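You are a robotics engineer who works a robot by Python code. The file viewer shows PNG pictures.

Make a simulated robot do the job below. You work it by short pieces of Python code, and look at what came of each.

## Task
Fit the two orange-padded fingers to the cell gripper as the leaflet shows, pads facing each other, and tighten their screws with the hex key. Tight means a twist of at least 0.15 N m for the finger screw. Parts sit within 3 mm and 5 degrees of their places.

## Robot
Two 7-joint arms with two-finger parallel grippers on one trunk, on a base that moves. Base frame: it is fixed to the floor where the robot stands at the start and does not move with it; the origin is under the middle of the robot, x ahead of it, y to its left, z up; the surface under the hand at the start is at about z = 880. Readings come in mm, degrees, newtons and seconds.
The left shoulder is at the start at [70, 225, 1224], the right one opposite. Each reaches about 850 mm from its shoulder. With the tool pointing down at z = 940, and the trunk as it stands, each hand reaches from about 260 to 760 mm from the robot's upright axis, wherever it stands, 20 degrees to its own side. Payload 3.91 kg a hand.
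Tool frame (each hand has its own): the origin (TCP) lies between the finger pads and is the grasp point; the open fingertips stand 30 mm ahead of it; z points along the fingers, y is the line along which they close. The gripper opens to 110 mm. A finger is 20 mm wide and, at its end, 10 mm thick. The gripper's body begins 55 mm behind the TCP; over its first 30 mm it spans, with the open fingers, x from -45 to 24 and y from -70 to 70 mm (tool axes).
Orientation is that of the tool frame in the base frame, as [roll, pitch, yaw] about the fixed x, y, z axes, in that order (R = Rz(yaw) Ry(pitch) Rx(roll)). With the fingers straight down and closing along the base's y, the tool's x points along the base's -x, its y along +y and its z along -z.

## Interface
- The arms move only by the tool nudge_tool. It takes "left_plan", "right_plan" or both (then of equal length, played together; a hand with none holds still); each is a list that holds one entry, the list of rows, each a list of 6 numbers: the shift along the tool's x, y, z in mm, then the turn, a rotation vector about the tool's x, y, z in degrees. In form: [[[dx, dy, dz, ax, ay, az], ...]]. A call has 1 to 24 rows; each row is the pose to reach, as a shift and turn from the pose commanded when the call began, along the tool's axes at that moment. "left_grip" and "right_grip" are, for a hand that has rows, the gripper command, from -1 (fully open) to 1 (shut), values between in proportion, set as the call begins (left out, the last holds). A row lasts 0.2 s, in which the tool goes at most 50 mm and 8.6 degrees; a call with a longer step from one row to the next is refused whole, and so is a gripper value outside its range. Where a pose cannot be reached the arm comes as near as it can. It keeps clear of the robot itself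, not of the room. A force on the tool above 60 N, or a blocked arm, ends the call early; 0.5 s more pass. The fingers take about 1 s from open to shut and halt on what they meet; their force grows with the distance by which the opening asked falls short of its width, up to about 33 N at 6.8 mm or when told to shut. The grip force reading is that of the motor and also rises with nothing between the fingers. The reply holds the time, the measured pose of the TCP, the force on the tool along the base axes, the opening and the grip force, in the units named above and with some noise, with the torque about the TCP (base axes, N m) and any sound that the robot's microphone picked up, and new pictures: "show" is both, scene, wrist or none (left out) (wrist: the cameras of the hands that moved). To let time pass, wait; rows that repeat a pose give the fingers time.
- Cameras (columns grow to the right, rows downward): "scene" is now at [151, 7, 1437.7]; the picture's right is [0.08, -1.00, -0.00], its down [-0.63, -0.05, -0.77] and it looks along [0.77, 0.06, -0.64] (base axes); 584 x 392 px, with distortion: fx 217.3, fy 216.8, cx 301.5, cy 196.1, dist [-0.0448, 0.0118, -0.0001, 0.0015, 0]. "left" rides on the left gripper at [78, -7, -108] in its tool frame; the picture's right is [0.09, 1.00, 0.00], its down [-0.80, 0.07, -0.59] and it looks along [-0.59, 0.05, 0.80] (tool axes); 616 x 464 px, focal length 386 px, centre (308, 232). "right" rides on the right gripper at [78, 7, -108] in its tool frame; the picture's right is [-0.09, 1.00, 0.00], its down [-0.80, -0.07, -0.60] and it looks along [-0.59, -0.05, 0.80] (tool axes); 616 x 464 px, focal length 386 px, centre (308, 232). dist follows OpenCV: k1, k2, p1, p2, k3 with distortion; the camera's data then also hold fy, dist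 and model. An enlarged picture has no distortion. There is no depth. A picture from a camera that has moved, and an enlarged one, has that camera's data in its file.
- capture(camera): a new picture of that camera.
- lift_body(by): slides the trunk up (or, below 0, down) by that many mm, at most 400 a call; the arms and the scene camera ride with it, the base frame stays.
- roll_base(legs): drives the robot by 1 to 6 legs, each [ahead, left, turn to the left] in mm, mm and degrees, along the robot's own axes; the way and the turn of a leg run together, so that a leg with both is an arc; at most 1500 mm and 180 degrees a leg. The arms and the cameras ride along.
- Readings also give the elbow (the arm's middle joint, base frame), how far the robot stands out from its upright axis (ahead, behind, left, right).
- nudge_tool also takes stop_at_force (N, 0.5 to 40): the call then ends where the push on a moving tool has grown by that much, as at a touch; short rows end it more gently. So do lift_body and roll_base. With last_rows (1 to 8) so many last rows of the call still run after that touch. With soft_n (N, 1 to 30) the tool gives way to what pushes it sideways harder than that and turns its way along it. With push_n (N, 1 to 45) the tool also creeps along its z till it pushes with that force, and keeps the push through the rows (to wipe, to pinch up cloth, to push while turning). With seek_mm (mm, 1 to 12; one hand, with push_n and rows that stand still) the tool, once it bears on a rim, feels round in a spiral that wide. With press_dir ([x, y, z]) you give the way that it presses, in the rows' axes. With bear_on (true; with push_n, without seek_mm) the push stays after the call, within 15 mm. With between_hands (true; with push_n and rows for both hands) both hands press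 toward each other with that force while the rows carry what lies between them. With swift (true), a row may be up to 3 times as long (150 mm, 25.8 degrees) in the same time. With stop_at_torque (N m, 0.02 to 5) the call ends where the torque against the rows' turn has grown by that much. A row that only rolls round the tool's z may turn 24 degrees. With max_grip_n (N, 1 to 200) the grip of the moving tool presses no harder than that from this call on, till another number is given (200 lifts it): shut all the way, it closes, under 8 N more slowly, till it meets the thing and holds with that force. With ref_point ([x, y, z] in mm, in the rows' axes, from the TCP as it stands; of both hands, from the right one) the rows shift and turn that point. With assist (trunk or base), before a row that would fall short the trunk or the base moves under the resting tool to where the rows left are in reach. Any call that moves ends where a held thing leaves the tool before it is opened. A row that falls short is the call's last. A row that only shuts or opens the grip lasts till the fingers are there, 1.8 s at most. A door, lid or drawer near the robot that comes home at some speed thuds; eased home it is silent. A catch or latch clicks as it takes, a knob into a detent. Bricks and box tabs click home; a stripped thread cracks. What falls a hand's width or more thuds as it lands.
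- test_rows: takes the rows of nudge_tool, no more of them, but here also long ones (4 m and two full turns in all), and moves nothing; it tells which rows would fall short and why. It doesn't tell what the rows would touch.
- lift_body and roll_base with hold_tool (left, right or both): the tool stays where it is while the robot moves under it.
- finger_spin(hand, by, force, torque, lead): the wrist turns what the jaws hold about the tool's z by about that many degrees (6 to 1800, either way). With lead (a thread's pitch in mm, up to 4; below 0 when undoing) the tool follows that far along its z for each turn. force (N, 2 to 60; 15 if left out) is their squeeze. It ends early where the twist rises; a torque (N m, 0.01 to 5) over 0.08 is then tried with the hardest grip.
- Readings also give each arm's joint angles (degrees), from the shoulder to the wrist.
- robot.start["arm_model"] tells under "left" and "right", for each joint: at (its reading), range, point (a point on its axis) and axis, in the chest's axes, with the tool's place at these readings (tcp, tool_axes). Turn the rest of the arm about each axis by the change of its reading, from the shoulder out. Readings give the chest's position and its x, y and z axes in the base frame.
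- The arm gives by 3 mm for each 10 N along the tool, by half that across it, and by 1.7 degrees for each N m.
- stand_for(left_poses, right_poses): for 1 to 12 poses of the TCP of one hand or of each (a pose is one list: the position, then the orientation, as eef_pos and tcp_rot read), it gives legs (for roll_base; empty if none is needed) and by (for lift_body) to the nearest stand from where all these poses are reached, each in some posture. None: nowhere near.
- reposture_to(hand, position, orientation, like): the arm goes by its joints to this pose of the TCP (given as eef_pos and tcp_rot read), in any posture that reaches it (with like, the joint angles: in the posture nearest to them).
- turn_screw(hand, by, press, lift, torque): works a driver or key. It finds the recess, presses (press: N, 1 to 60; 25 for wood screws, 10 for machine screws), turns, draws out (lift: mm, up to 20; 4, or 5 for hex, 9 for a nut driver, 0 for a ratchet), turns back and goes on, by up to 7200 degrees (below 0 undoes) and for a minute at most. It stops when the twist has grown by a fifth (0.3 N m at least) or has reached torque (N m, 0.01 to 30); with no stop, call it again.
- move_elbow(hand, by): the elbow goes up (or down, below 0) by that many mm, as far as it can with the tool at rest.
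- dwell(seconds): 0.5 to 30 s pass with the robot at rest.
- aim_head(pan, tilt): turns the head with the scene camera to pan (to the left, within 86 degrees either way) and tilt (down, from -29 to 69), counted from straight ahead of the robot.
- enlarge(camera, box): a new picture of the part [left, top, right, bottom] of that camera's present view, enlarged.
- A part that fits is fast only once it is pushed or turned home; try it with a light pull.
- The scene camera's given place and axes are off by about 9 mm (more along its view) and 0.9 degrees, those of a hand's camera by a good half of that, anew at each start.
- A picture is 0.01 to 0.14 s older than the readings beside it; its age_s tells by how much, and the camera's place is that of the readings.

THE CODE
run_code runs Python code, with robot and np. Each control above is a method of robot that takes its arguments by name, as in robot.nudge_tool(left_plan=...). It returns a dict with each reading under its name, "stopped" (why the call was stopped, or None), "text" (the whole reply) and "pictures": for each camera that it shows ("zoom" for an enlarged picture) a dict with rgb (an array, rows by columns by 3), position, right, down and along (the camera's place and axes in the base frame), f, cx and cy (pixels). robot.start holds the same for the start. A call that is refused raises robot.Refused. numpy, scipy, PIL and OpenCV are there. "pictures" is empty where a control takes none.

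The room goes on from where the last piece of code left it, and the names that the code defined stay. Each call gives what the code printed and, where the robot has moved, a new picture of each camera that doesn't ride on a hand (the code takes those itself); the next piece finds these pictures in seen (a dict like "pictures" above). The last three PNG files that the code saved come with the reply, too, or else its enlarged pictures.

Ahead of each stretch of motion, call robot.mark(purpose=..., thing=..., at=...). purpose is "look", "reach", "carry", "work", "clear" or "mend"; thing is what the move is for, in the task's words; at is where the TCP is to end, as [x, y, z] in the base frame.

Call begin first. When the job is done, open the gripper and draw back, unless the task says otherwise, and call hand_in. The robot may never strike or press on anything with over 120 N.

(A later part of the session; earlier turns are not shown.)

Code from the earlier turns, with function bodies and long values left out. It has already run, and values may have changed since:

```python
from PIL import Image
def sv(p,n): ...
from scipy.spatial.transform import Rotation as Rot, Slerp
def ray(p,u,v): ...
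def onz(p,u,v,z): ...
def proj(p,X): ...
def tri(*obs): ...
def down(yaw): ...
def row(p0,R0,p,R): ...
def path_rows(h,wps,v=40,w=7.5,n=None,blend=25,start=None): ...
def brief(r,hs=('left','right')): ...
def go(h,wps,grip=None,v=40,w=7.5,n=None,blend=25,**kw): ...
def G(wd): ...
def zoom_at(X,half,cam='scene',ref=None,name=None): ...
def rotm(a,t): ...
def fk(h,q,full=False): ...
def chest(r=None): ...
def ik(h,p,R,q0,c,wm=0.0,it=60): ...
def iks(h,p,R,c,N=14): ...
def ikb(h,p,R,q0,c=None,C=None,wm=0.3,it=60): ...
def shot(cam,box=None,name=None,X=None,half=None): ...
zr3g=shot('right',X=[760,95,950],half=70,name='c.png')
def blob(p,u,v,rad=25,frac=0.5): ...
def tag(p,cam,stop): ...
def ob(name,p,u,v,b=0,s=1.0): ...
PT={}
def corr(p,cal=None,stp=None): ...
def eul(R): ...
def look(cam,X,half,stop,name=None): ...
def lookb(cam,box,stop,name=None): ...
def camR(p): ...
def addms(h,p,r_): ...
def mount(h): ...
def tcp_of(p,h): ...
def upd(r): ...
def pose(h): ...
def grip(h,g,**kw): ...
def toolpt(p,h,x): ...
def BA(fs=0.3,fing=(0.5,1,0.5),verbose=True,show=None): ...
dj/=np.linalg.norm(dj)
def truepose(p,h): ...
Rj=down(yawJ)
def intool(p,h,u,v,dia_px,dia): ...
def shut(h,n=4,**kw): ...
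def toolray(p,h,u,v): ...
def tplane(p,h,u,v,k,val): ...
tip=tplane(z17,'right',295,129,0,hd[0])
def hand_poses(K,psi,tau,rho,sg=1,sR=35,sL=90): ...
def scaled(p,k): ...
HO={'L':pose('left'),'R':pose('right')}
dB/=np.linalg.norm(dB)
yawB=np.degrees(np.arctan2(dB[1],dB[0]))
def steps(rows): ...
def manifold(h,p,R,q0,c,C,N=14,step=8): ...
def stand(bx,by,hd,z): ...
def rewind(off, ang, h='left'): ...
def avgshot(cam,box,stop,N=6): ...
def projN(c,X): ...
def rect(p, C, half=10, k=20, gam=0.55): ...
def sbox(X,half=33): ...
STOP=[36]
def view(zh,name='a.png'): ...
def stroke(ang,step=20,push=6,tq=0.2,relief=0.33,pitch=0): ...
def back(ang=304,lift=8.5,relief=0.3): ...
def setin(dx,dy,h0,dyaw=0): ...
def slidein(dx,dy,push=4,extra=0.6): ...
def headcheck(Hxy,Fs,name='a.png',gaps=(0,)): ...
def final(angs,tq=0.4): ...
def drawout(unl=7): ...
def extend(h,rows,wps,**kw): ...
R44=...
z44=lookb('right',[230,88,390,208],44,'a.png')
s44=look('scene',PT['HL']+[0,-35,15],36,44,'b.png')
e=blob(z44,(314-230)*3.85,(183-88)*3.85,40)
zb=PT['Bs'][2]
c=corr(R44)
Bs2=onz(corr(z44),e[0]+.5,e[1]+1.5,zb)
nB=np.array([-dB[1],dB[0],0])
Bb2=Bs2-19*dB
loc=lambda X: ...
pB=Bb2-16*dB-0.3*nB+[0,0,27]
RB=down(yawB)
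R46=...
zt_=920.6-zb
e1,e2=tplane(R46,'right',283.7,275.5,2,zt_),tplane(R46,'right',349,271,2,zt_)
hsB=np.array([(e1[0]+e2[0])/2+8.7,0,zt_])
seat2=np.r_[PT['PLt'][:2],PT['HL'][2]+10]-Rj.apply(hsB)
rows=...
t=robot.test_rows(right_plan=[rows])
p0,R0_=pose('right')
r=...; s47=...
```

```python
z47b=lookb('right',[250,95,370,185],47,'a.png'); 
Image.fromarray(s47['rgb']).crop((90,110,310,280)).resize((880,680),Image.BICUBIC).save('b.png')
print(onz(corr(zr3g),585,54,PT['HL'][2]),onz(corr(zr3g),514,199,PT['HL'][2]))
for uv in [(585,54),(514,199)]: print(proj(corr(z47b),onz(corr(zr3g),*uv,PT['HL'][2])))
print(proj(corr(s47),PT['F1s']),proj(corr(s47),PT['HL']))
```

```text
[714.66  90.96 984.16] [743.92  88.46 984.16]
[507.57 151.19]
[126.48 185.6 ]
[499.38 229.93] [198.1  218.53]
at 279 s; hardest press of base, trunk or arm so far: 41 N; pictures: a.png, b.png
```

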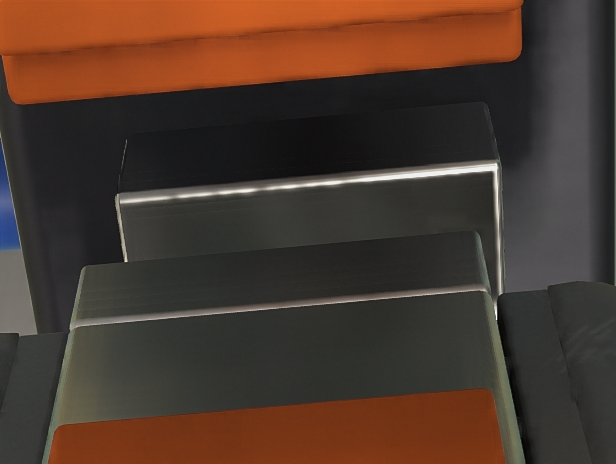

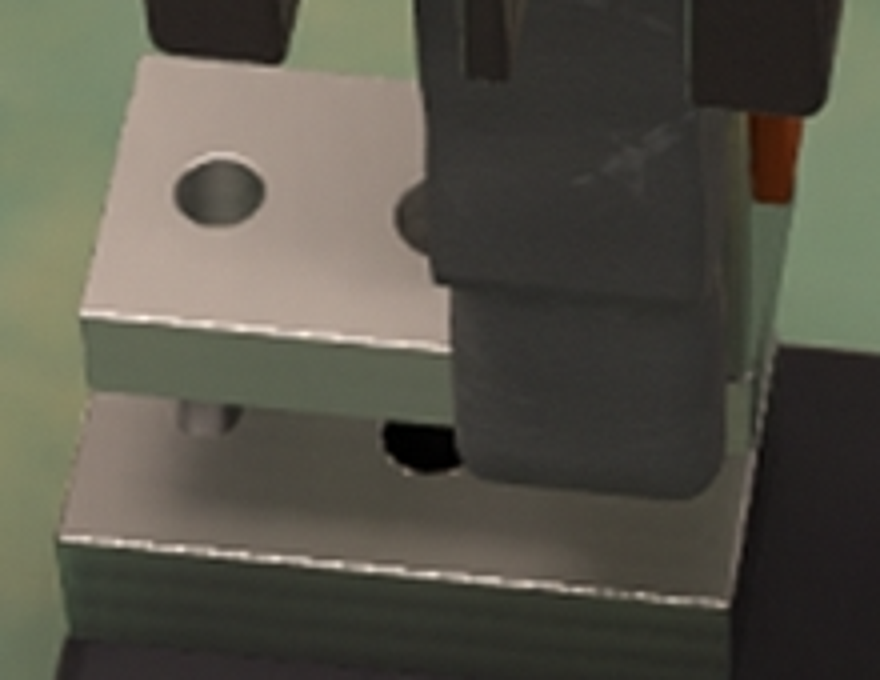

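```python
zj=PT['HL'][2]; J3,J4=onz(corr(zr3g),585.5,54.5,zj),onz(corr(zr3g),514.5,199.5,zj)
pt,Rt=truepose(z47b,'right'); print(pt,r['right_eef_pos'])
for dz in (-2,-1,0,1,2):
    a,b=onz(corr(z47b),501.5,160.5,zj-dz),onz(corr(z47b),116.5,195.5,zj-dz); dl=(J3+J4-a-b)/2
    h=pt+dl+Rt.apply(hsB); hs_=onz(corr(s47),90+220/4,110+190.5/4,h[2])
    print(dz,dl,round(np.linalg.norm(a-b),2),h,hs_-h,np.degrees(np.arctan2(*(b-a)[[1,0]])))
print(PT['PLt'],np.linalg.norm(J3-J4),np.linalg.norm(PT['J1']-PT['J2']))
```

```text
[ 732.61   99.94 1037.45] [732.3, 98.7, 1036.8]
-2 [-0.52  0.26 -2.  ] 29.37 [ 735.07  134.08 1008.6 ] [ 1.89 -1.46  0.  ] -4.816703286593611
-1 [-0.58 -0.11 -1.  ] 29.57 [ 735.01  133.7  1009.6 ] [ 1.12 -1.23  0.  ] -4.81670328659362
0 [-0.64 -0.49  0.  ] 29.77 [ 734.95  133.33 1010.6 ] [ 0.34 -0.99 -0.  ] -4.816703286593602
1 [-0.7  -0.87  1.  ] 29.97 [ 734.89  132.95 1011.6 ] [-0.44 -0.76  0.  ] -4.816703286593638
2 [-0.76 -1.25  2.  ] 30.17 [ 734.83  132.57 1012.6 ] [-1.22 -0.53  0.  ] -4.816703286593648
[733.25 135.   992.27] 29.38210717673478 29.482575210530467
at 279 s; hardest press of base, trunk or arm so far: 41 N; pictures: none, as the robot has not moved
```

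```python
h0=pt+Rt.apply(hsB); tg=h0+[-1.7,2.2,-16.4]-Rj.apply(hsB)
rows=[row(pt,Rt,tg+[0,0,h],Rj) for h in (14,12,10,8,6,4,2,0.5,-1,-2,-3,-4,-5)]
r=upd(robot.nudge_tool(right_plan=[rows],stop_at_force=6)); brief(r,('right',))
z48=lookb('right',[215,110,405,253],48,'a.png'); s48=look('scene',PT['HL']+[0,-30,15],33,48,'b.png')
```

```text
t 281.5 stopped stopped in row 13 (right hand): the force on the tool changed by as much as was asked; the commanded pose now lies on the row's line, as far along as the tool got
  right [728.9, 102.2, 1020.5] [180.0, 0.2, -95.0] F [1.3, 0.8, -1.0] M [-0.02, -0.06, -0.05] w 28.1 33.1 q [108.9, -0.6, -119.2, 74.3, -66.1, 25.7, 82.5]
   right joints allow a turn about the tool's z of [100.0, -280.0]
   hardest press of base, trunk or arm so far 41 N
   stops so far 1
   stopped in row 13 (right hand) the force on the tool changed by as much as was asked; the commanded pose now lies on the row's line, as far along as the tool got
at 282 s; hardest press of base, trunk or arm so far: 41 N; pictures: scene, a.png, b.png
```

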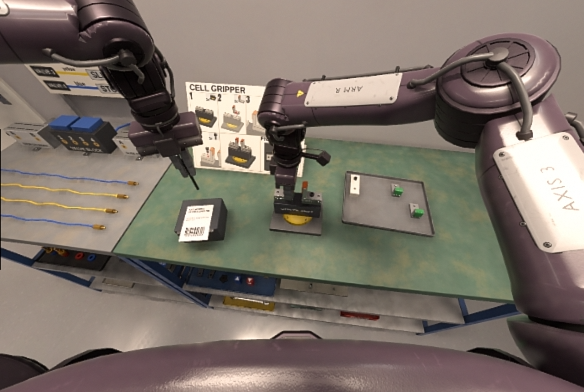

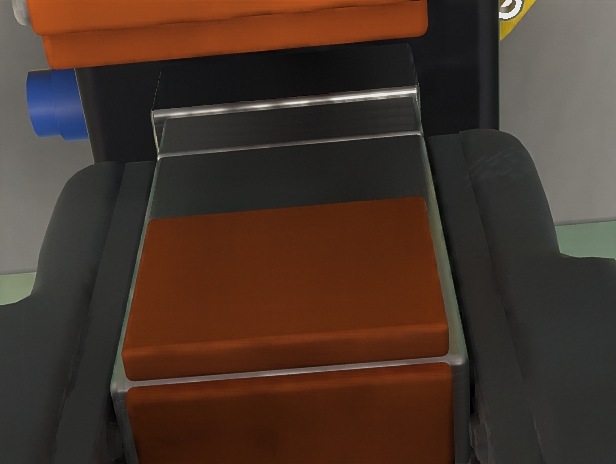

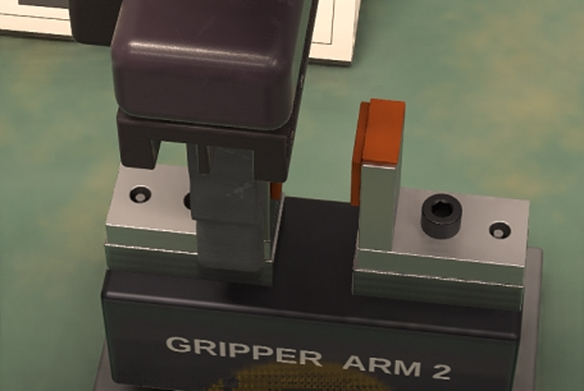

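```python
p0,R0_=pose('right')
robot.mark(purpose='clear',thing='second orange-padded finger',at=list(map(float,p0+[0,0,65])))
r=grip('right',G(38))
pS=PT['S2']+[0,0,24]; p0,R0_=pose('right')
rows=path_rows('right',[(p0+[0,0,68],Rj),(p0+dj*110+[10,0,68],Rj),(pS+[-8,8,55],Rj),(pS+[0,0,15],Rj)],v=30,blend=20)
t=robot.test_rows(right_plan=[rows]); print(t['text'],steps(rows))
if 'every row' in t['text']:
    robot.mark(purpose='reach',thing='second finger screw',at=list(map(float,pS)))
    r=upd(robot.nudge_tool(right_plan=[rows])); brief(r,('right',)); print(pose('right')[0],pS)
    z49=look('right',PT['S2'],75,49,'a.png'); print(proj(corr(z49),PT['S2'])); s49=look('scene',PT['HL']+[0,0,15],24,49,'b.png'); print(proj(corr(s49),PT['HL']+[0,0,10.1]),proj(corr(s49),PT['PLt']))
```

```text
t 282.7 stopped None
  right [726.8, 102.1, 1020.2] [179.6, 0.0, -94.6] F [-0.4, 0.0, -0.4] M [0.0, -0.02, -0.02] w 37.9 0.0 q [108.9, -0.7, -119.2, 74.3, -66.4, 26.1, 82.1]
   left_mean force [0.04, -0.29, -0.37]
   right_mean force [0.97, 0.08, -0.26]
   right joints allow a turn about the tool's z of [100.0, -280.0]
   hardest press of base, trunk or arm so far 41 N
   stops so far 1
every row is in reach (np.float64(28.310151596991464), np.float64(0.1979073637008025))
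t 287.2 stopped None
  right [877.1, -127.4, 948.9] [-179.9, 0.0, -94.7] F [-0.4, -0.1, -0.2] M [0.0, 0.02, 0.02] w 37.9 0.1 q [91.9, 5.6, -133.5, 30.9, -65.5, 37.0, 39.6]
   right joints allow a turn about the tool's z of [140.0, -220.0]
   hardest press of base, trunk or arm so far 41 N
   stops so far 1
[ 878.03 -127.19  948.59] [ 877.43 -126.5   934.79]
[307.76 232.48]
[291.72 207.62] [215.96 205.75]
at 287 s; hardest press of base, trunk or arm so far: 41 N; pictures: scene, a.png, b.png
```

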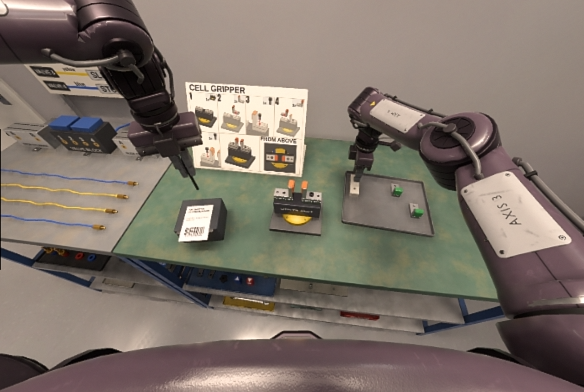

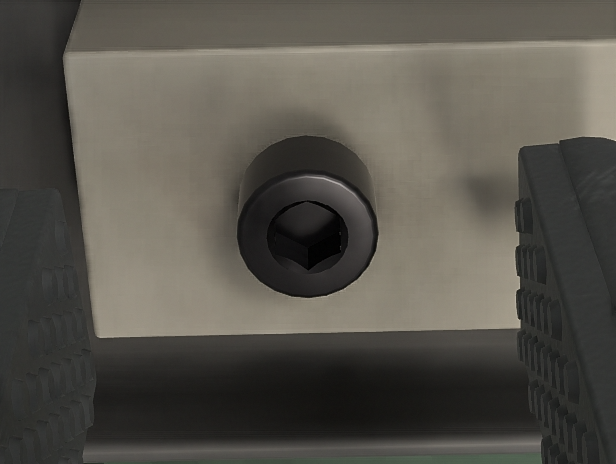

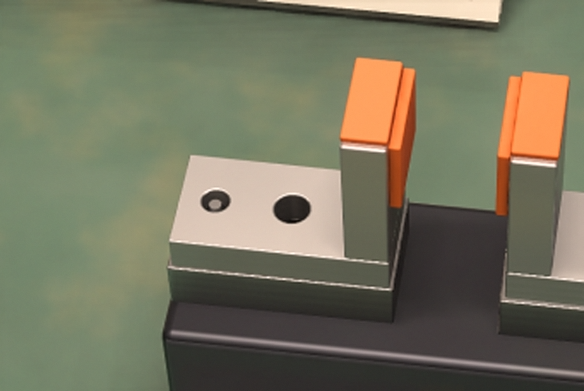

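```python
pt,Rt=truepose(z49,'right'); Xs=onz(corr(z49),308,234,PT['S2'][2]); print(Xs,intool(z49,'right',307.5,233.5,141,13.06))
pS=Xs+[0,0,23.0]
rows=[row(pt,Rt,pS+[0,0,h],Rj) for h in (12,8,4.5,2,0.5,-.5,-1.3)]
r=upd(robot.nudge_tool(right_plan=[rows],right_grip=G(26),stop_at_force=3)); brief(r,('right',))
z50=lookb('right',[240,130,380,235],50,'a.png')
if abs(r['right_eef_pos'][2]-934)<3:
    r=shut('right'); z51=lookb('right',[240,130,380,235],51,'b.png')
    if 10<r['right_width']<14:
        robot.mark(purpose='carry',thing='second finger screw',at=[731.8,116.1,1030])
        r=upd(robot.nudge_tool(right_plan=[[[0,0,-z,0,0,0] for z in (3,8,15,23,31,36)]])); brief(r,('right',))
        z52=lookb('right',[240,130,380,235],52,'c.png')
```

```text
[ 877.44 -126.34  910.79] [-1.04  0.83 38.25]
t 289.4 stopped stopped in row 7 (right hand): the force on the tool changed by as much as was asked; the commanded pose now lies on the row's line, as far along as the tool got
  right [879.1, -127.3, 933.3] [-180.0, 0.0, -95.2] F [0.4, 0.3, -0.2] M [0.03, 0.02, 0.01] w 25.8 0.1 q [89.4, 3.8, -135.4, 27.3, -64.1, 38.7, 40.1]
   right joints allow a turn about the tool's z of [140.0, -220.0]
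   hardest press of base, trunk or arm so far 41 N
   stops so far 1
   stopped in row 7 (right hand) the force on the tool changed by as much as was asked; the commanded pose now lies on the row's line, as far along as the tool got
t 291.0 stopped None
  right [878.9, -127.4, 933.3] [179.9, -0.1, -95.2] F [0.0, 0.4, -0.1] M [0.01, 0.01, -0.03] w 11.2 32.8 q [89.4, 3.6, -135.6, 27.1, -64.1, 39.0, 40.1]
   left_mean force [0.25, 0.04, -0.33]
   right_mean force [-0.15, -0.12, 0.39]
   right joints allow a turn about the tool's z of [140.0, -220.0]
   hardest press of base, trunk or arm so far 41 N
   stops so far 1
t 292.8 stopped None
  right [877.9, -127.5, 970.2] [179.9, -0.1, -95.2] F [1.0, -0.4, -0.6] M [-0.02, 0.0, 0.01] w 11.2 32.6 q [94.2, 5.9, -132.9, 31.9, -68.0, 37.4, 39.0]
   right joints allow a turn about the tool's z of [140.0, -220.0]
   hardest press of base, trunk or arm so far 41 N
   stops so far 1
at 293 s; hardest press of base, trunk or arm so far: 41 N; pictures: scene, a.png, b.png, c.png
```

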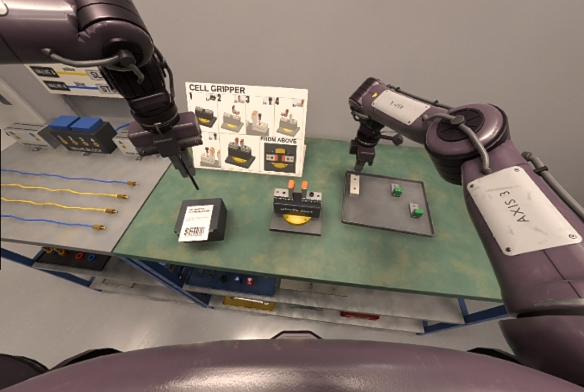

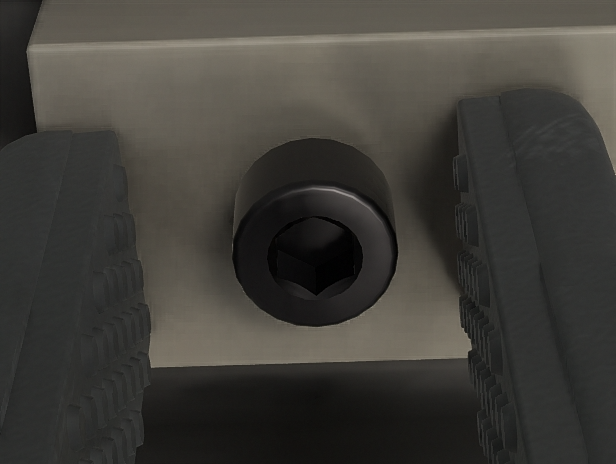

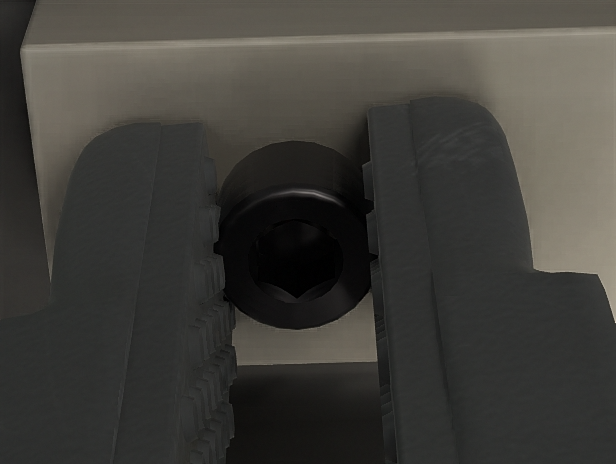

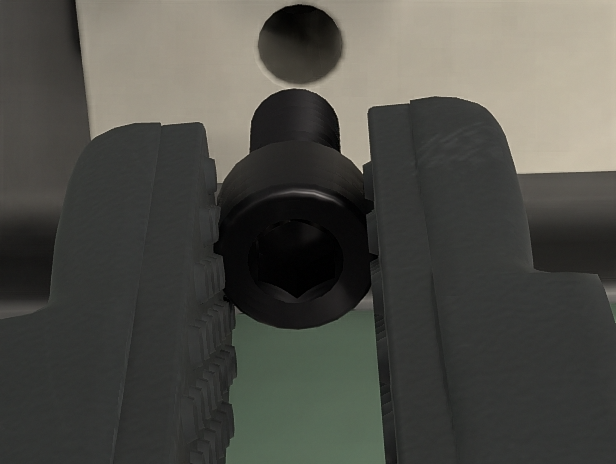

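```python
pH=PT['HL']+[0,0,10+8+tip[2]]-dj*2.5
rows=path_rows('right',[(np.array([775,40,1098]),Rj),(pH-dj*4+[0,0,52],Rj),(pH,Rj)],v=26,blend=16)
t=robot.test_rows(right_plan=[rows]); print(t['text'],steps(rows))
if 'every row' in t['text']:
    r=upd(robot.nudge_tool(right_plan=[rows])); brief(r,('right',)); print(pose('right')[0],pH)
    R53=lookb('right',[0,0,616,464],53,'a.png'); z53=lookb('right',[215,60,405,203],53,'b.png'); s53=look('scene',PT['HL']+[0,0,15],24,53,'c.png')
```

```text
every row is in reach (np.float64(25.232337545638384), np.float64(0.028766239996419397))
t 297.2 stopped None
  right [734.9, 121.9, 1050.4] [180.0, 0.4, -94.7] F [1.2, 0.0, -0.5] M [0.01, 0.0, 0.0] w 11.2 32.8 q [111.4, -4.3, -118.4, 69.4, -68.5, 30.1, 80.7]
   right joints allow a turn about the tool's z of [100.0, -280.0]
   hardest press of base, trunk or arm so far 41 N
   stops so far 1
[ 735.56  121.61 1051.48] [ 732.02  118.63 1050.11]
at 297 s; hardest press of base, trunk or arm so far: 41 N; pictures: scene, a.png, b.png, c.png
```

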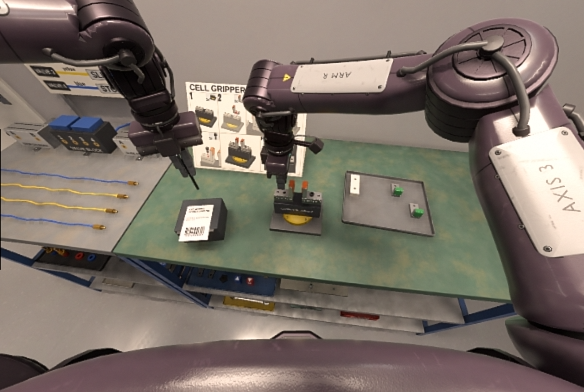

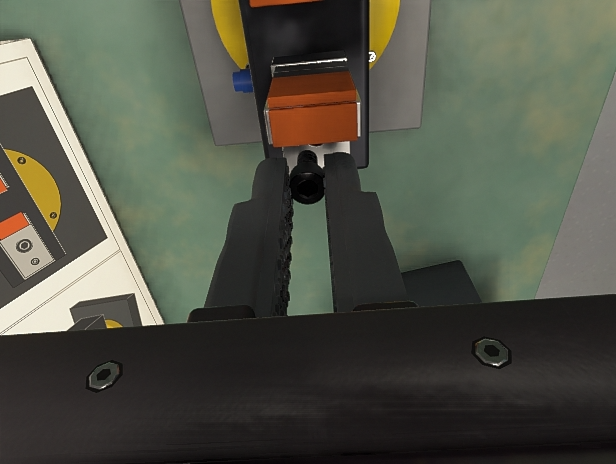

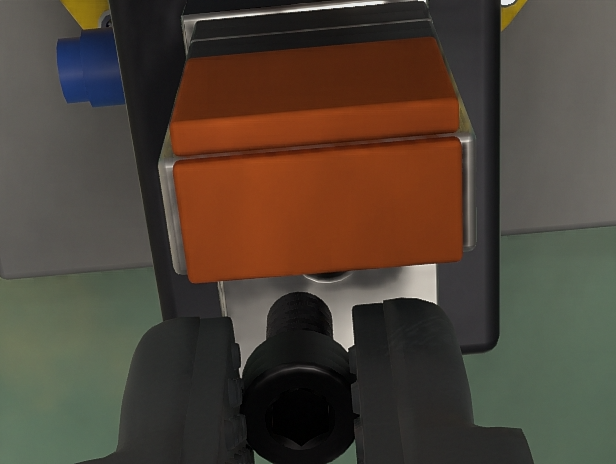

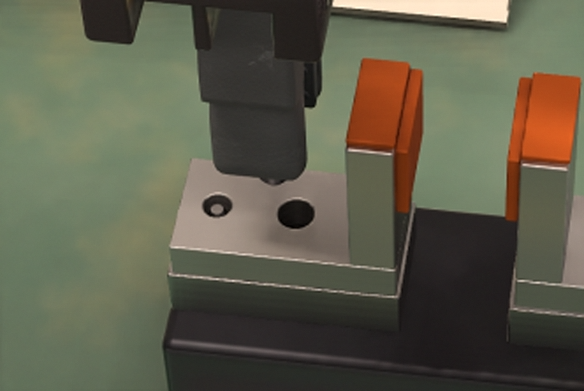

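```python
z53b=lookb('right',[250,35,370,125],53,'a.png')
for J in (J3,J4): print(proj(corr(z53b),J))
pt,Rt=truepose(z53,'right'); T=pt+Rt.apply(tip); print(T); print(proj(corr(s53),T+[-3.8,0,0]),proj(corr(s53),PT['HL']+[0,0,10.1]),proj(corr(s53),PT['PLt']))
Image.fromarray(s53['rgb']).crop((180,130,340,250)).resize((960,720),Image.BICUBIC).save('b.png')
```

```text
[493.73 113.12]
[109.12 150.88]
[ 735.74  121.83 1003.53]
[269.93 186.08] [295.79 211.96] [217.9 210. ]
at 297 s; hardest press of base, trunk or arm so far: 41 N; pictures: a.png, b.png
```

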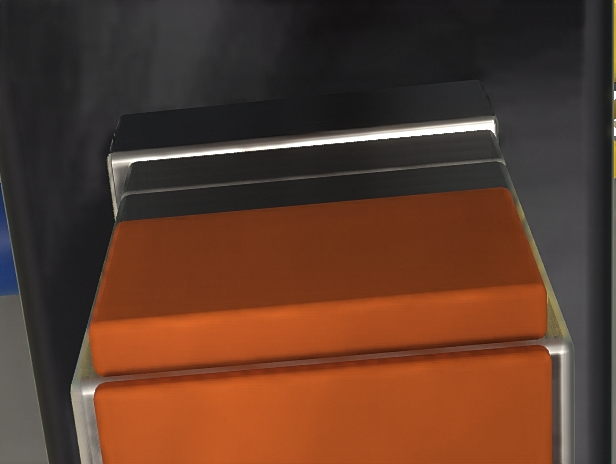

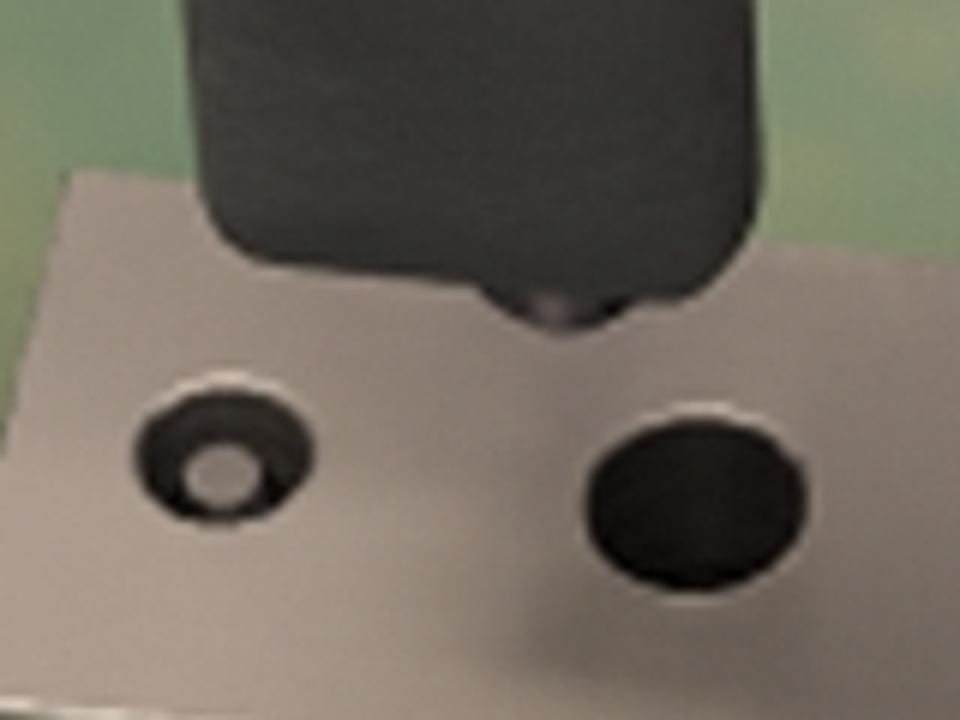

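```python
tg=T+[-3.9,-5.1,-6]-Rj.apply(tip)
r=upd(robot.nudge_tool(right_plan=[path_rows('right',[(tg,Rj)],v=5,start=(pt,Rt))])); brief(r,('right',))
z54=lookb('right',[250,45,370,135],54,'a.png'); s54=look('scene',PT['HL']+[0,0,15],24,54)
for J in (J3,J4): print(proj(corr(z54),J))
pt,Rt=truepose(z54,'right'); T=pt+Rt.apply(tip); print(T); print(proj(corr(s54),T+[-3.8,-.5,0]),proj(corr(s54),PT['HL']+[0,0,10.1]),proj(corr(s54),PT['PLt']))
Image.fromarray(s54['rgb']).crop((180,130,340,250)).resize((960,720),Image.BICUBIC).save('b.png')
```

```text
t 298.2 stopped None
  right [729.0, 115.7, 1046.0] [-180.0, -0.3, -94.7] F [-0.6, -0.3, -0.7] M [-0.01, 0.0, -0.04] w 11.2 32.1 q [111.1, -3.2, -118.1, 71.6, -68.5, 28.7, 81.7]
   right joints allow a turn about the tool's z of [100.0, -280.0]
   hardest press of base, trunk or arm so far 41 N
   stops so far 1
[451.76 199.65]
[ 66.13 236.63]
[731.09 114.32 996.6 ]
[303.4  220.65] [295.48 211.7 ] [217.6  209.74]
at 298 s; hardest press of base, trunk or arm so far: 41 N; pictures: scene, a.png, b.png
```

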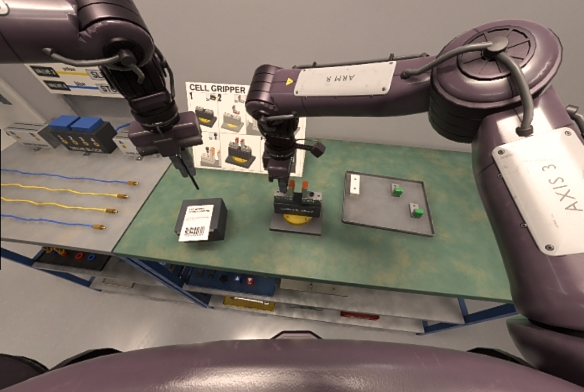

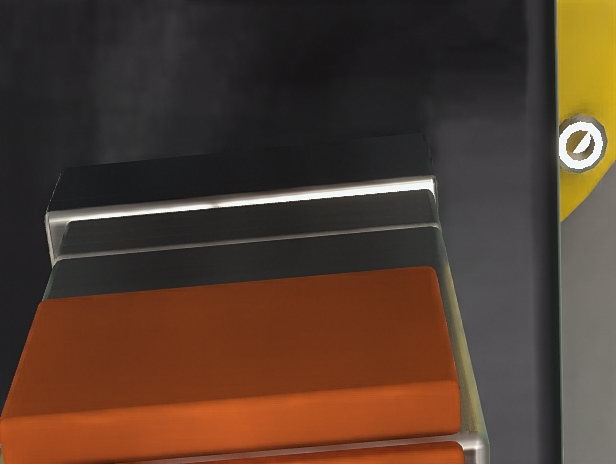

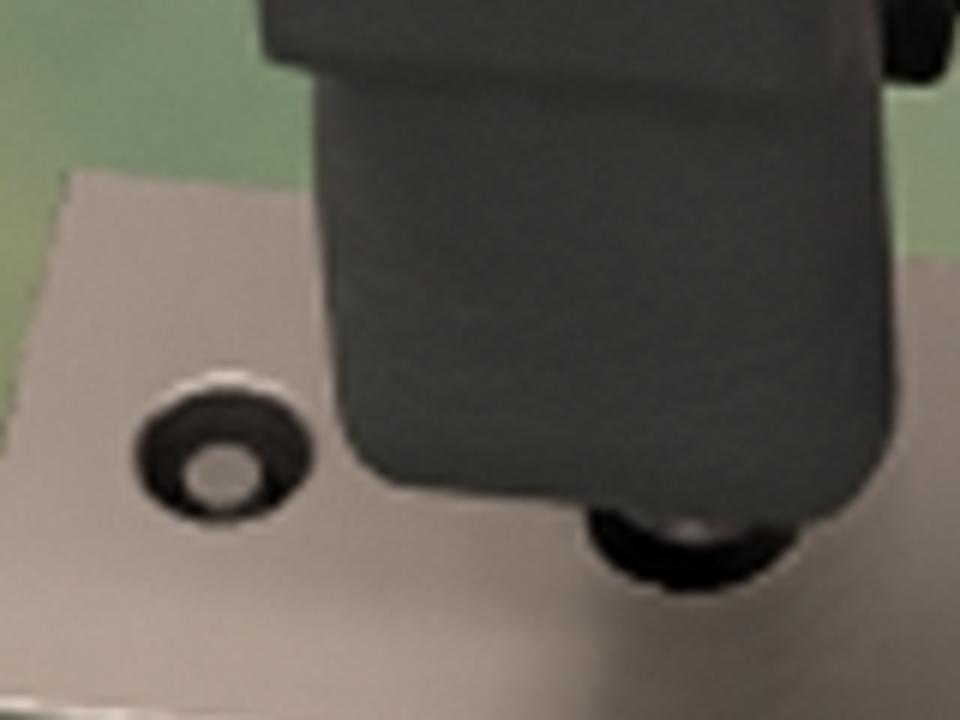

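```python
a,b=onz(corr(z54),435.5,176.5,zj),onz(corr(z54),47.5,212.5,zj); print((J3+J4-a-b)/2)
rows=[row(pt,Rt,pt+[1.2,0.1,-h],Rt) for h in (0.5,1.5,3,4.5,6.5,8.5,10.5,12.5,14,15.5,16.5,17.5,18.5,19.5)]
r=upd(robot.nudge_tool(right_plan=[rows],stop_at_force=4)); brief(r,('right',))
z55=lookb('right',[215,60,405,203],55,'a.png'); s55=look('scene',PT['HL']+[0,0,15],24,55,'b.png')
```

```text
[-0.97  1.93  0.  ]
t 300.9 stopped stopped in row 11 (right hand): the force on the tool changed by as much as was asked; the commanded pose now lies on the row's line, as far along as the tool got
  right [731.1, 115.9, 1031.2] [-179.9, 0.0, -94.9] F [1.2, 2.9, -0.5] M [0.08, 0.01, -0.03] w 11.2 33.0 q [110.5, -3.2, -119.8, 72.2, -66.1, 28.4, 82.7]
   right joints allow a turn about the tool's z of [100.0, -280.0]
   hardest press of base, trunk or arm so far 41 N
   stops so far 1
   stopped in row 11 (right hand) the force on the tool changed by as much as was asked; the commanded pose now lies on the row's line, as far along as the tool got
at 301 s; hardest press of base, trunk or arm so far: 41 N; pictures: scene, a.png, b.png
```

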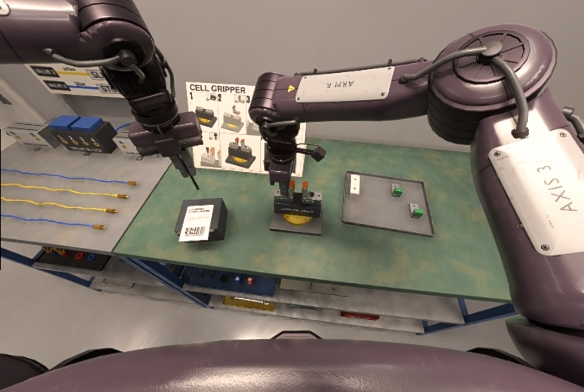

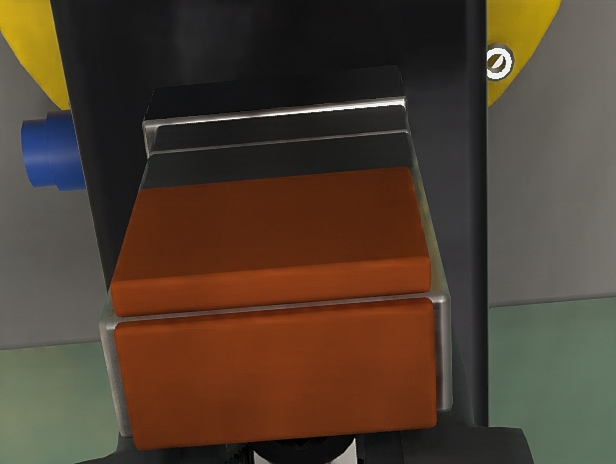

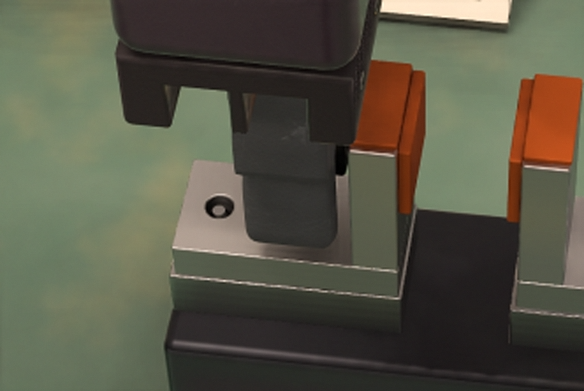

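```python
pRh,RRh=HO['R']; waitR=pRh+RRh.apply([0,0,-100])
robot.mark(purpose='clear',thing='second finger screw',at=list(map(float,waitR)))
r=grip('right',G(24)); p0,R0_=pose('right')
rr=path_rows('right',[(p0-dj*3+[0,0,15],Rj),(p0-dj*3+[0,0,58],Rj),(waitR,RRh)],v=26,w=6,n=13,blend=14); rr+= [rr[-1]]*10
T2=PT['HL']+[0,0,23]; pS2=T2+[0,0,82.7+10]-dj*1
rl=[[0]*6]*4+path_rows('left',[(pS2+[-3,12,30],down(-45)),(pS2,down(-35))],n=19,v=20,w=7.5)
t=robot.test_rows(left_plan=[rl],right_plan=[rr]); print(t['text'],steps(rr),steps(rl))
pl,Rl=pose('left'); print([round(np.linalg.norm((p0+R0_.apply(a[:3])-pl-Rl.apply(b[:3]))[:2])) for a,b in zip(rr,rl)])
if 'every row' in t['text']:
    robot.mark(purpose='carry',thing='hex key',at=list(map(float,pS2)))
    r=upd(robot.nudge_tool(left_plan=[rl],right_plan=[rr])); brief(r)
    SC=T2; zh=1007.0; STOP[0]=60; la,sa=view(zh); sv(la,'b.png')
```

```text
t 301.8 stopped None
  right [730.1, 113.9, 1032.8] [180.0, 0.0, -94.9] F [-0.2, 0.8, -0.2] M [0.02, 0.0, -0.01] w 23.5 0.0 q [110.5, -3.1, -119.8, 72.3, -66.2, 28.4, 82.7]
   left_mean force [-0.09, -0.17, -0.32]
   right_mean force [-0.07, 1.17, -0.16]
   right joints allow a turn about the tool's z of [100.0, -280.0]
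   hardest press of base, trunk or arm so far 41 N
   stops so far 1
every row is in reach (np.float64(28.013345336174307), np.float64(4.12067797290307)) (np.float64(14.364971422318659), np.float64(7.410512524978966))
[212, 211, 213, 229, 245, 258, 267, 276, 286, 296, 307, 310, 306, 294, 283, 271, 260, 248, 237, 227, 219, 214, 212]
t 307.5 stopped None
  left [733.3, 117.6, 1097.3] [179.8, -0.1, 144.7] F [-0.3, -0.2, 0.0] M [-0.01, 0.01, 0.04] w 5.3 33.3 q [119.5, 9.9, -119.2, 82.5, -70.4, 31.4, 123.6]
  right [671.2, -85.7, 1224.3] [179.2, 35.0, -105.7] F [0.1, -0.7, 0.0] M [0.0, 0.02, 0.03] w 23.5 0.2 q [128.1, 64.3, -104.7, 115.3, -63.9, 33.8, 82.4]
   left joints allow a turn about the tool's z of [310.0, -50.0]
   right joints allow a turn about the tool's z of [90.0, -260.0]
   hardest press of base, trunk or arm so far 41 N
   stops so far 1
tip [ 733.65  116.13 1015.67] yaw -35.24548513850928
at 308 s; hardest press of base, trunk or arm so far: 41 N; pictures: scene, a.png, b.png
```

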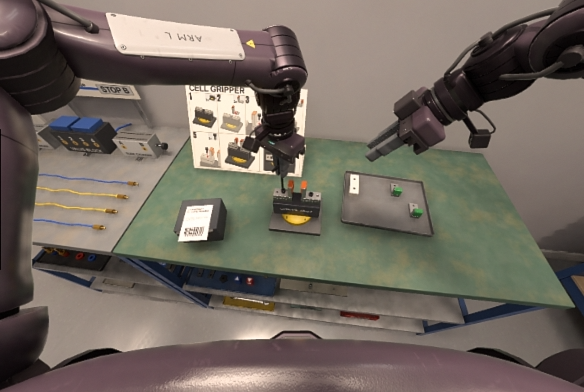

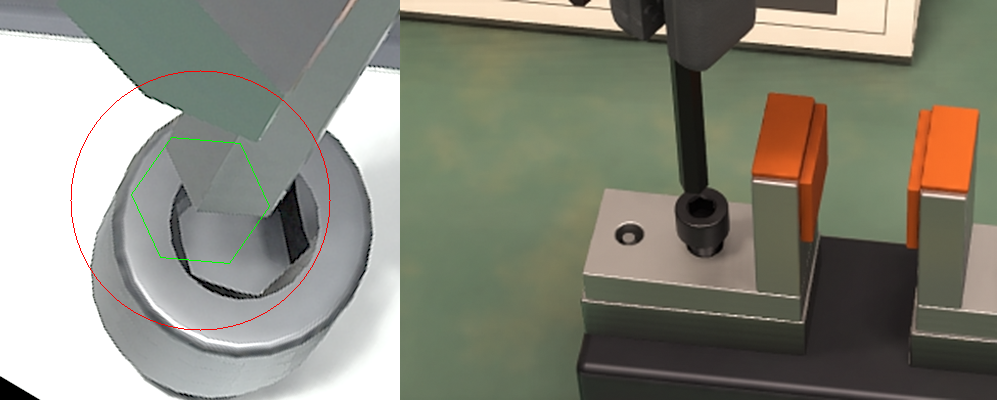

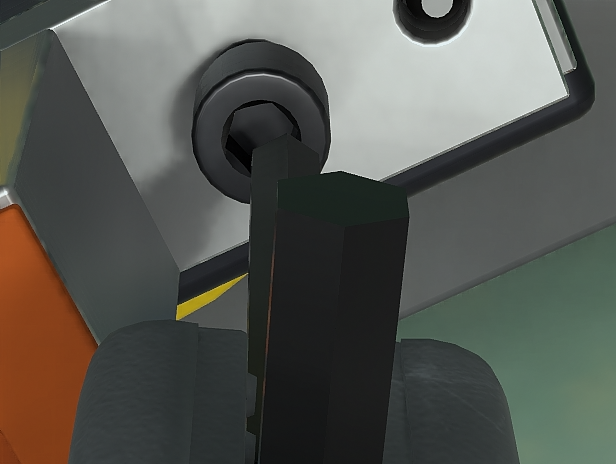

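```python
Xh,e1=tri((corr(la),261.5,139),(corr(sa),302/1.0223,207.5/1.0223)); Xt,e2=tri((corr(la),286,167.5),(corr(sa),294.5/1.0223,186/1.0223)); print(Xh,e1,Xt,e2,Xh-Xt)
print(tplane(la,'left',286,132,2,82.7)); tipL=np.array([1.5,0,82.7])
pl,Rl=pose('left'); Rn=Rot.from_euler('z',-18,degrees=True)*Rl; t0=pl+Rl.apply(tipL); Xh2=onz(corr(la),261.5,139,zh); print(Xh2-t0)
off=((Xh2-t0)+(Xh-Xt))/2
robot.mark(purpose='work',thing='second finger screw',at=list(map(float,T2+[0,0,74])))
r=upd(robot.nudge_tool(left_plan=[path_rows('left',[(t0+off*[.7,.8,1]+[0,0,2]-Rn.apply(tipL),Rn)],v=4,w=7)])); brief(r,('left',))
la,sa=view(zh)
```

```text
[ 731.42  115.09 1008.19] [1.03 1.03] [ 732.95  116.74 1014.37] [0.99 0.99] [-1.53 -1.65 -6.18]
[ 4.61 -0.56 82.7 ]
[-0.89 -2.45 -8.67]
t 308.8 stopped None
  left [733.5, 114.6, 1094.6] [-179.8, -0.3, 127.0] F [0.0, -0.1, 0.1] M [-0.01, 0.03, 0.0] w 5.3 32.4 q [120.4, 8.7, -121.5, 82.4, -67.7, 33.1, 107.1]
   left joints allow a turn about the tool's z of [300.0, -70.0]
   hardest press of base, trunk or arm so far 41 N
   stops so far 1
tip [ 731.59  113.81 1011.58] yaw -52.834470635714325
at 309 s; hardest press of base, trunk or arm so far: 41 N; pictures: scene, a.png
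```

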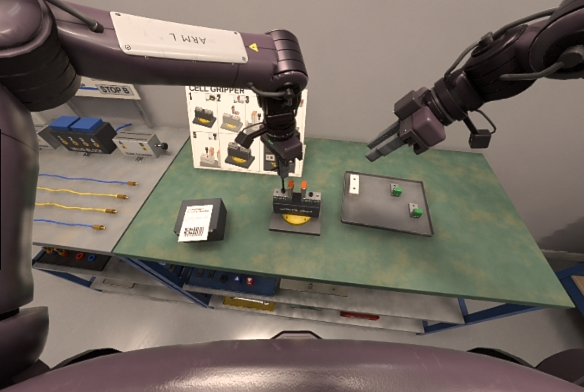

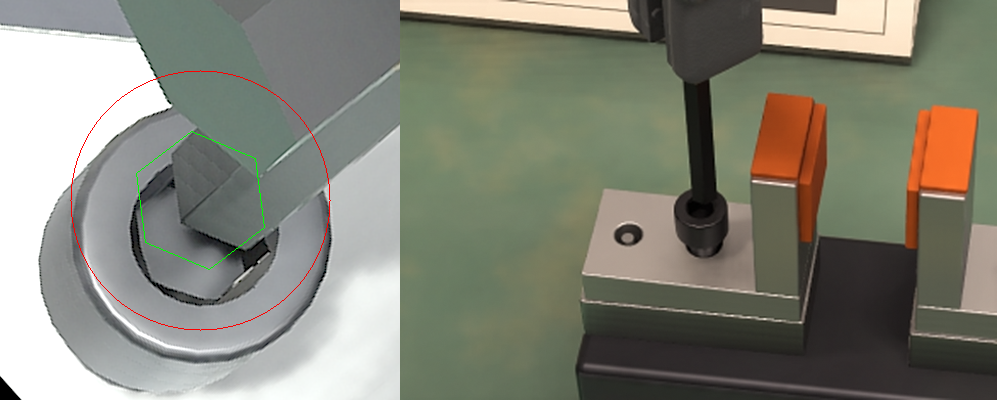

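```python
BA(verbose=False); v_=tplane(la,'left',286,132,2,82.7); print(v_); tipL=v_-[3.46,0,0]
r=setin(-1.0,.35,4.0,-.5); la,sa=view(zh)
```

```text
cost 55.5 dof 188 finger [ 9.67 55.42 29.81] [0.13 0.29 0.49]
big []
[ 4.94 -0.15 82.7 ]
t 310.5 stopped stopped in row 6 (left hand): the force on the tool changed by as much as was asked; the commanded pose now lies on the row's line, as far along as the tool got
  left [731.8, 114.8, 1092.1] [179.8, 0.1, 126.5] F [0.1, -0.7, 0.7] M [-0.05, 0.06, -0.01] w 5.3 33.3 q [120.2, 9.3, -121.3, 83.5, -67.5, 32.0, 107.1]
   left joints allow a turn about the tool's z of [300.0, -70.0]
   hardest press of base, trunk or arm so far 41 N
   stops so far 1
   stopped in row 6 (left hand) the force on the tool changed by as much as was asked; the commanded pose now lies on the row's line, as far along as the tool got
tip [ 730.88  116.4  1008.55] yaw -53.4920214551057
at 311 s; hardest press of base, trunk or arm so far: 41 N; pictures: scene, a.png
```

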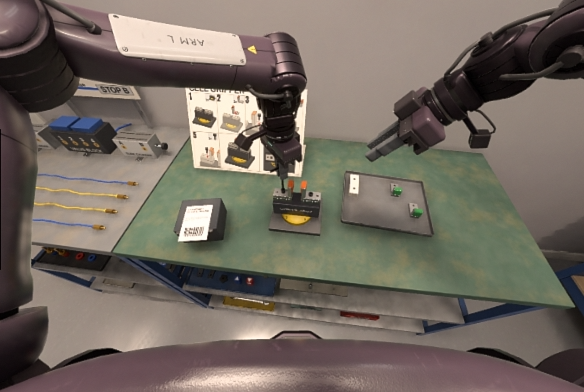

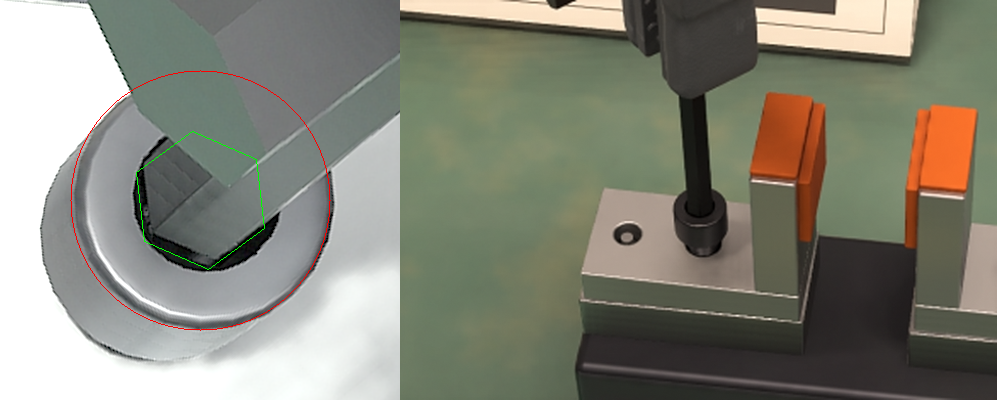

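```python
r=slidein(-.15,.2,extra=0.1); zh=1008.5; la,sa=view(zh)
```

```text
t 312.1 stopped None
  left [732.6, 115.4, 1086.0] [-179.7, -0.4, 126.7] F [-0.9, 0.3, -0.2] M [-0.06, 0.08, -0.01] w 5.3 32.9 q [119.5, 9.2, -121.3, 83.0, -67.7, 32.1, 106.8]
   left joints allow a turn about the tool's z of [300.0, -70.0]
   hardest press of base, trunk or arm so far 41 N
   stops so far 1
tip [ 730.9   115.09 1005.03] yaw -53.3334063184995
at 312 s; hardest press of base, trunk or arm so far: 41 N; pictures: scene, a.png
```

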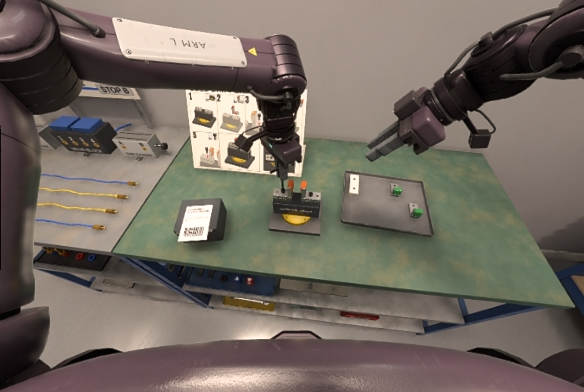

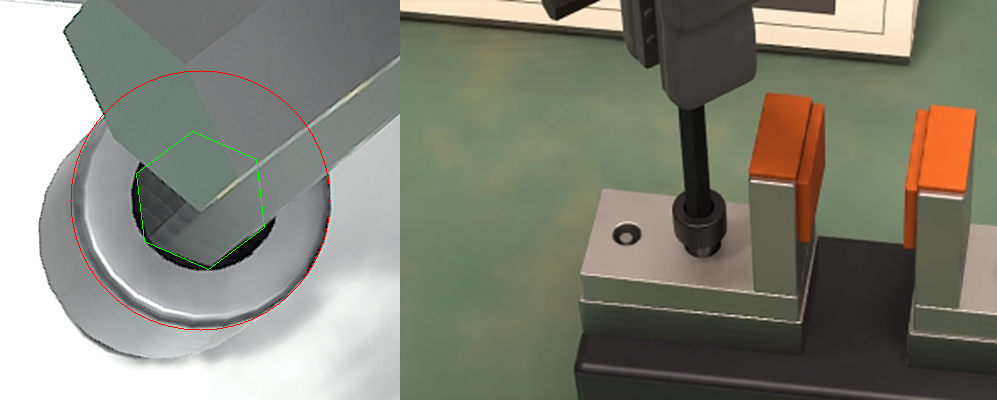

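```python
r=stroke(285,step=18); zh-=1.5; la,sa=view(zh)
F2s=np.r_[PT['PLt'][:2],PT['F1s'][2]]; headcheck(PT['HL'][:2],F2s,'b.png')
```

```text
t 316.2 stopped None
  left [732.0, 117.3, 1086.1] [-179.9, -0.2, -158.4] F [-1.2, -1.1, 6.7] M [-0.13, 0.14, 0.03] w 5.3 32.7 q [135.6, -2.6, -147.5, 90.1, -29.5, 45.5, -156.4]
   left joints allow a turn about the tool's z of [10.0, -350.0]
   hardest press of base, trunk or arm so far 41 N
   stops so far 1
tip [ 729.64  115.17 1002.99] yaw -338.5218302257408
px per mm of height [ -1.27 -15.38]
at 316 s; hardest press of base, trunk or arm so far: 41 N; pictures: scene, a.png, b.png
```

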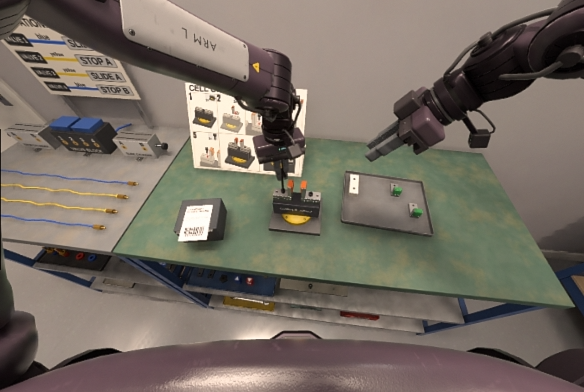

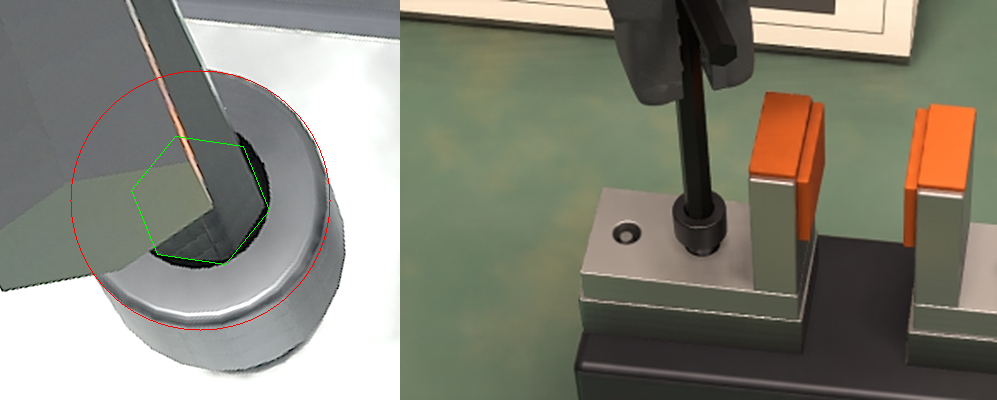

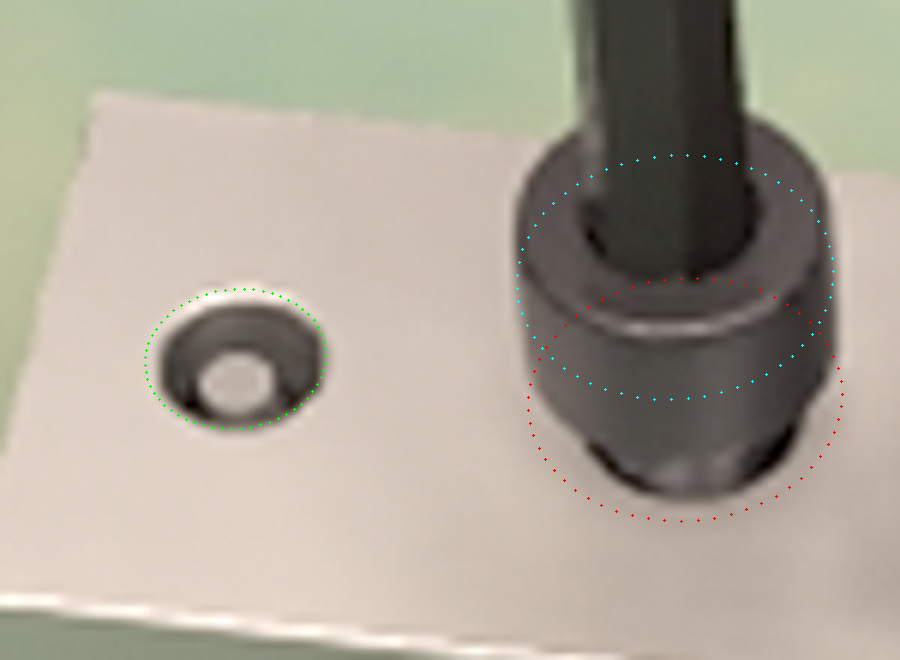

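```python
zh=1006.8; r=back(lift=9); la,sa=view(zh)
```

```text
t 320.4 stopped None
  left [731.7, 115.7, 1092.1] [-180.0, -0.2, 145.6] F [0.0, 0.7, 0.3] M [-0.02, -0.02, 0.02] w 5.3 33.0 q [116.7, 10.7, -116.1, 81.8, -73.3, 28.7, 123.1]
   left joints allow a turn about the tool's z of [310.0, -50.0]
   hardest press of base, trunk or arm so far 41 N
   stops so far 1
tip [ 730.15  116.02 1008.47] yaw -34.358663874242666
at 320 s; hardest press of base, trunk or arm so far: 41 N; pictures: scene, a.png
```

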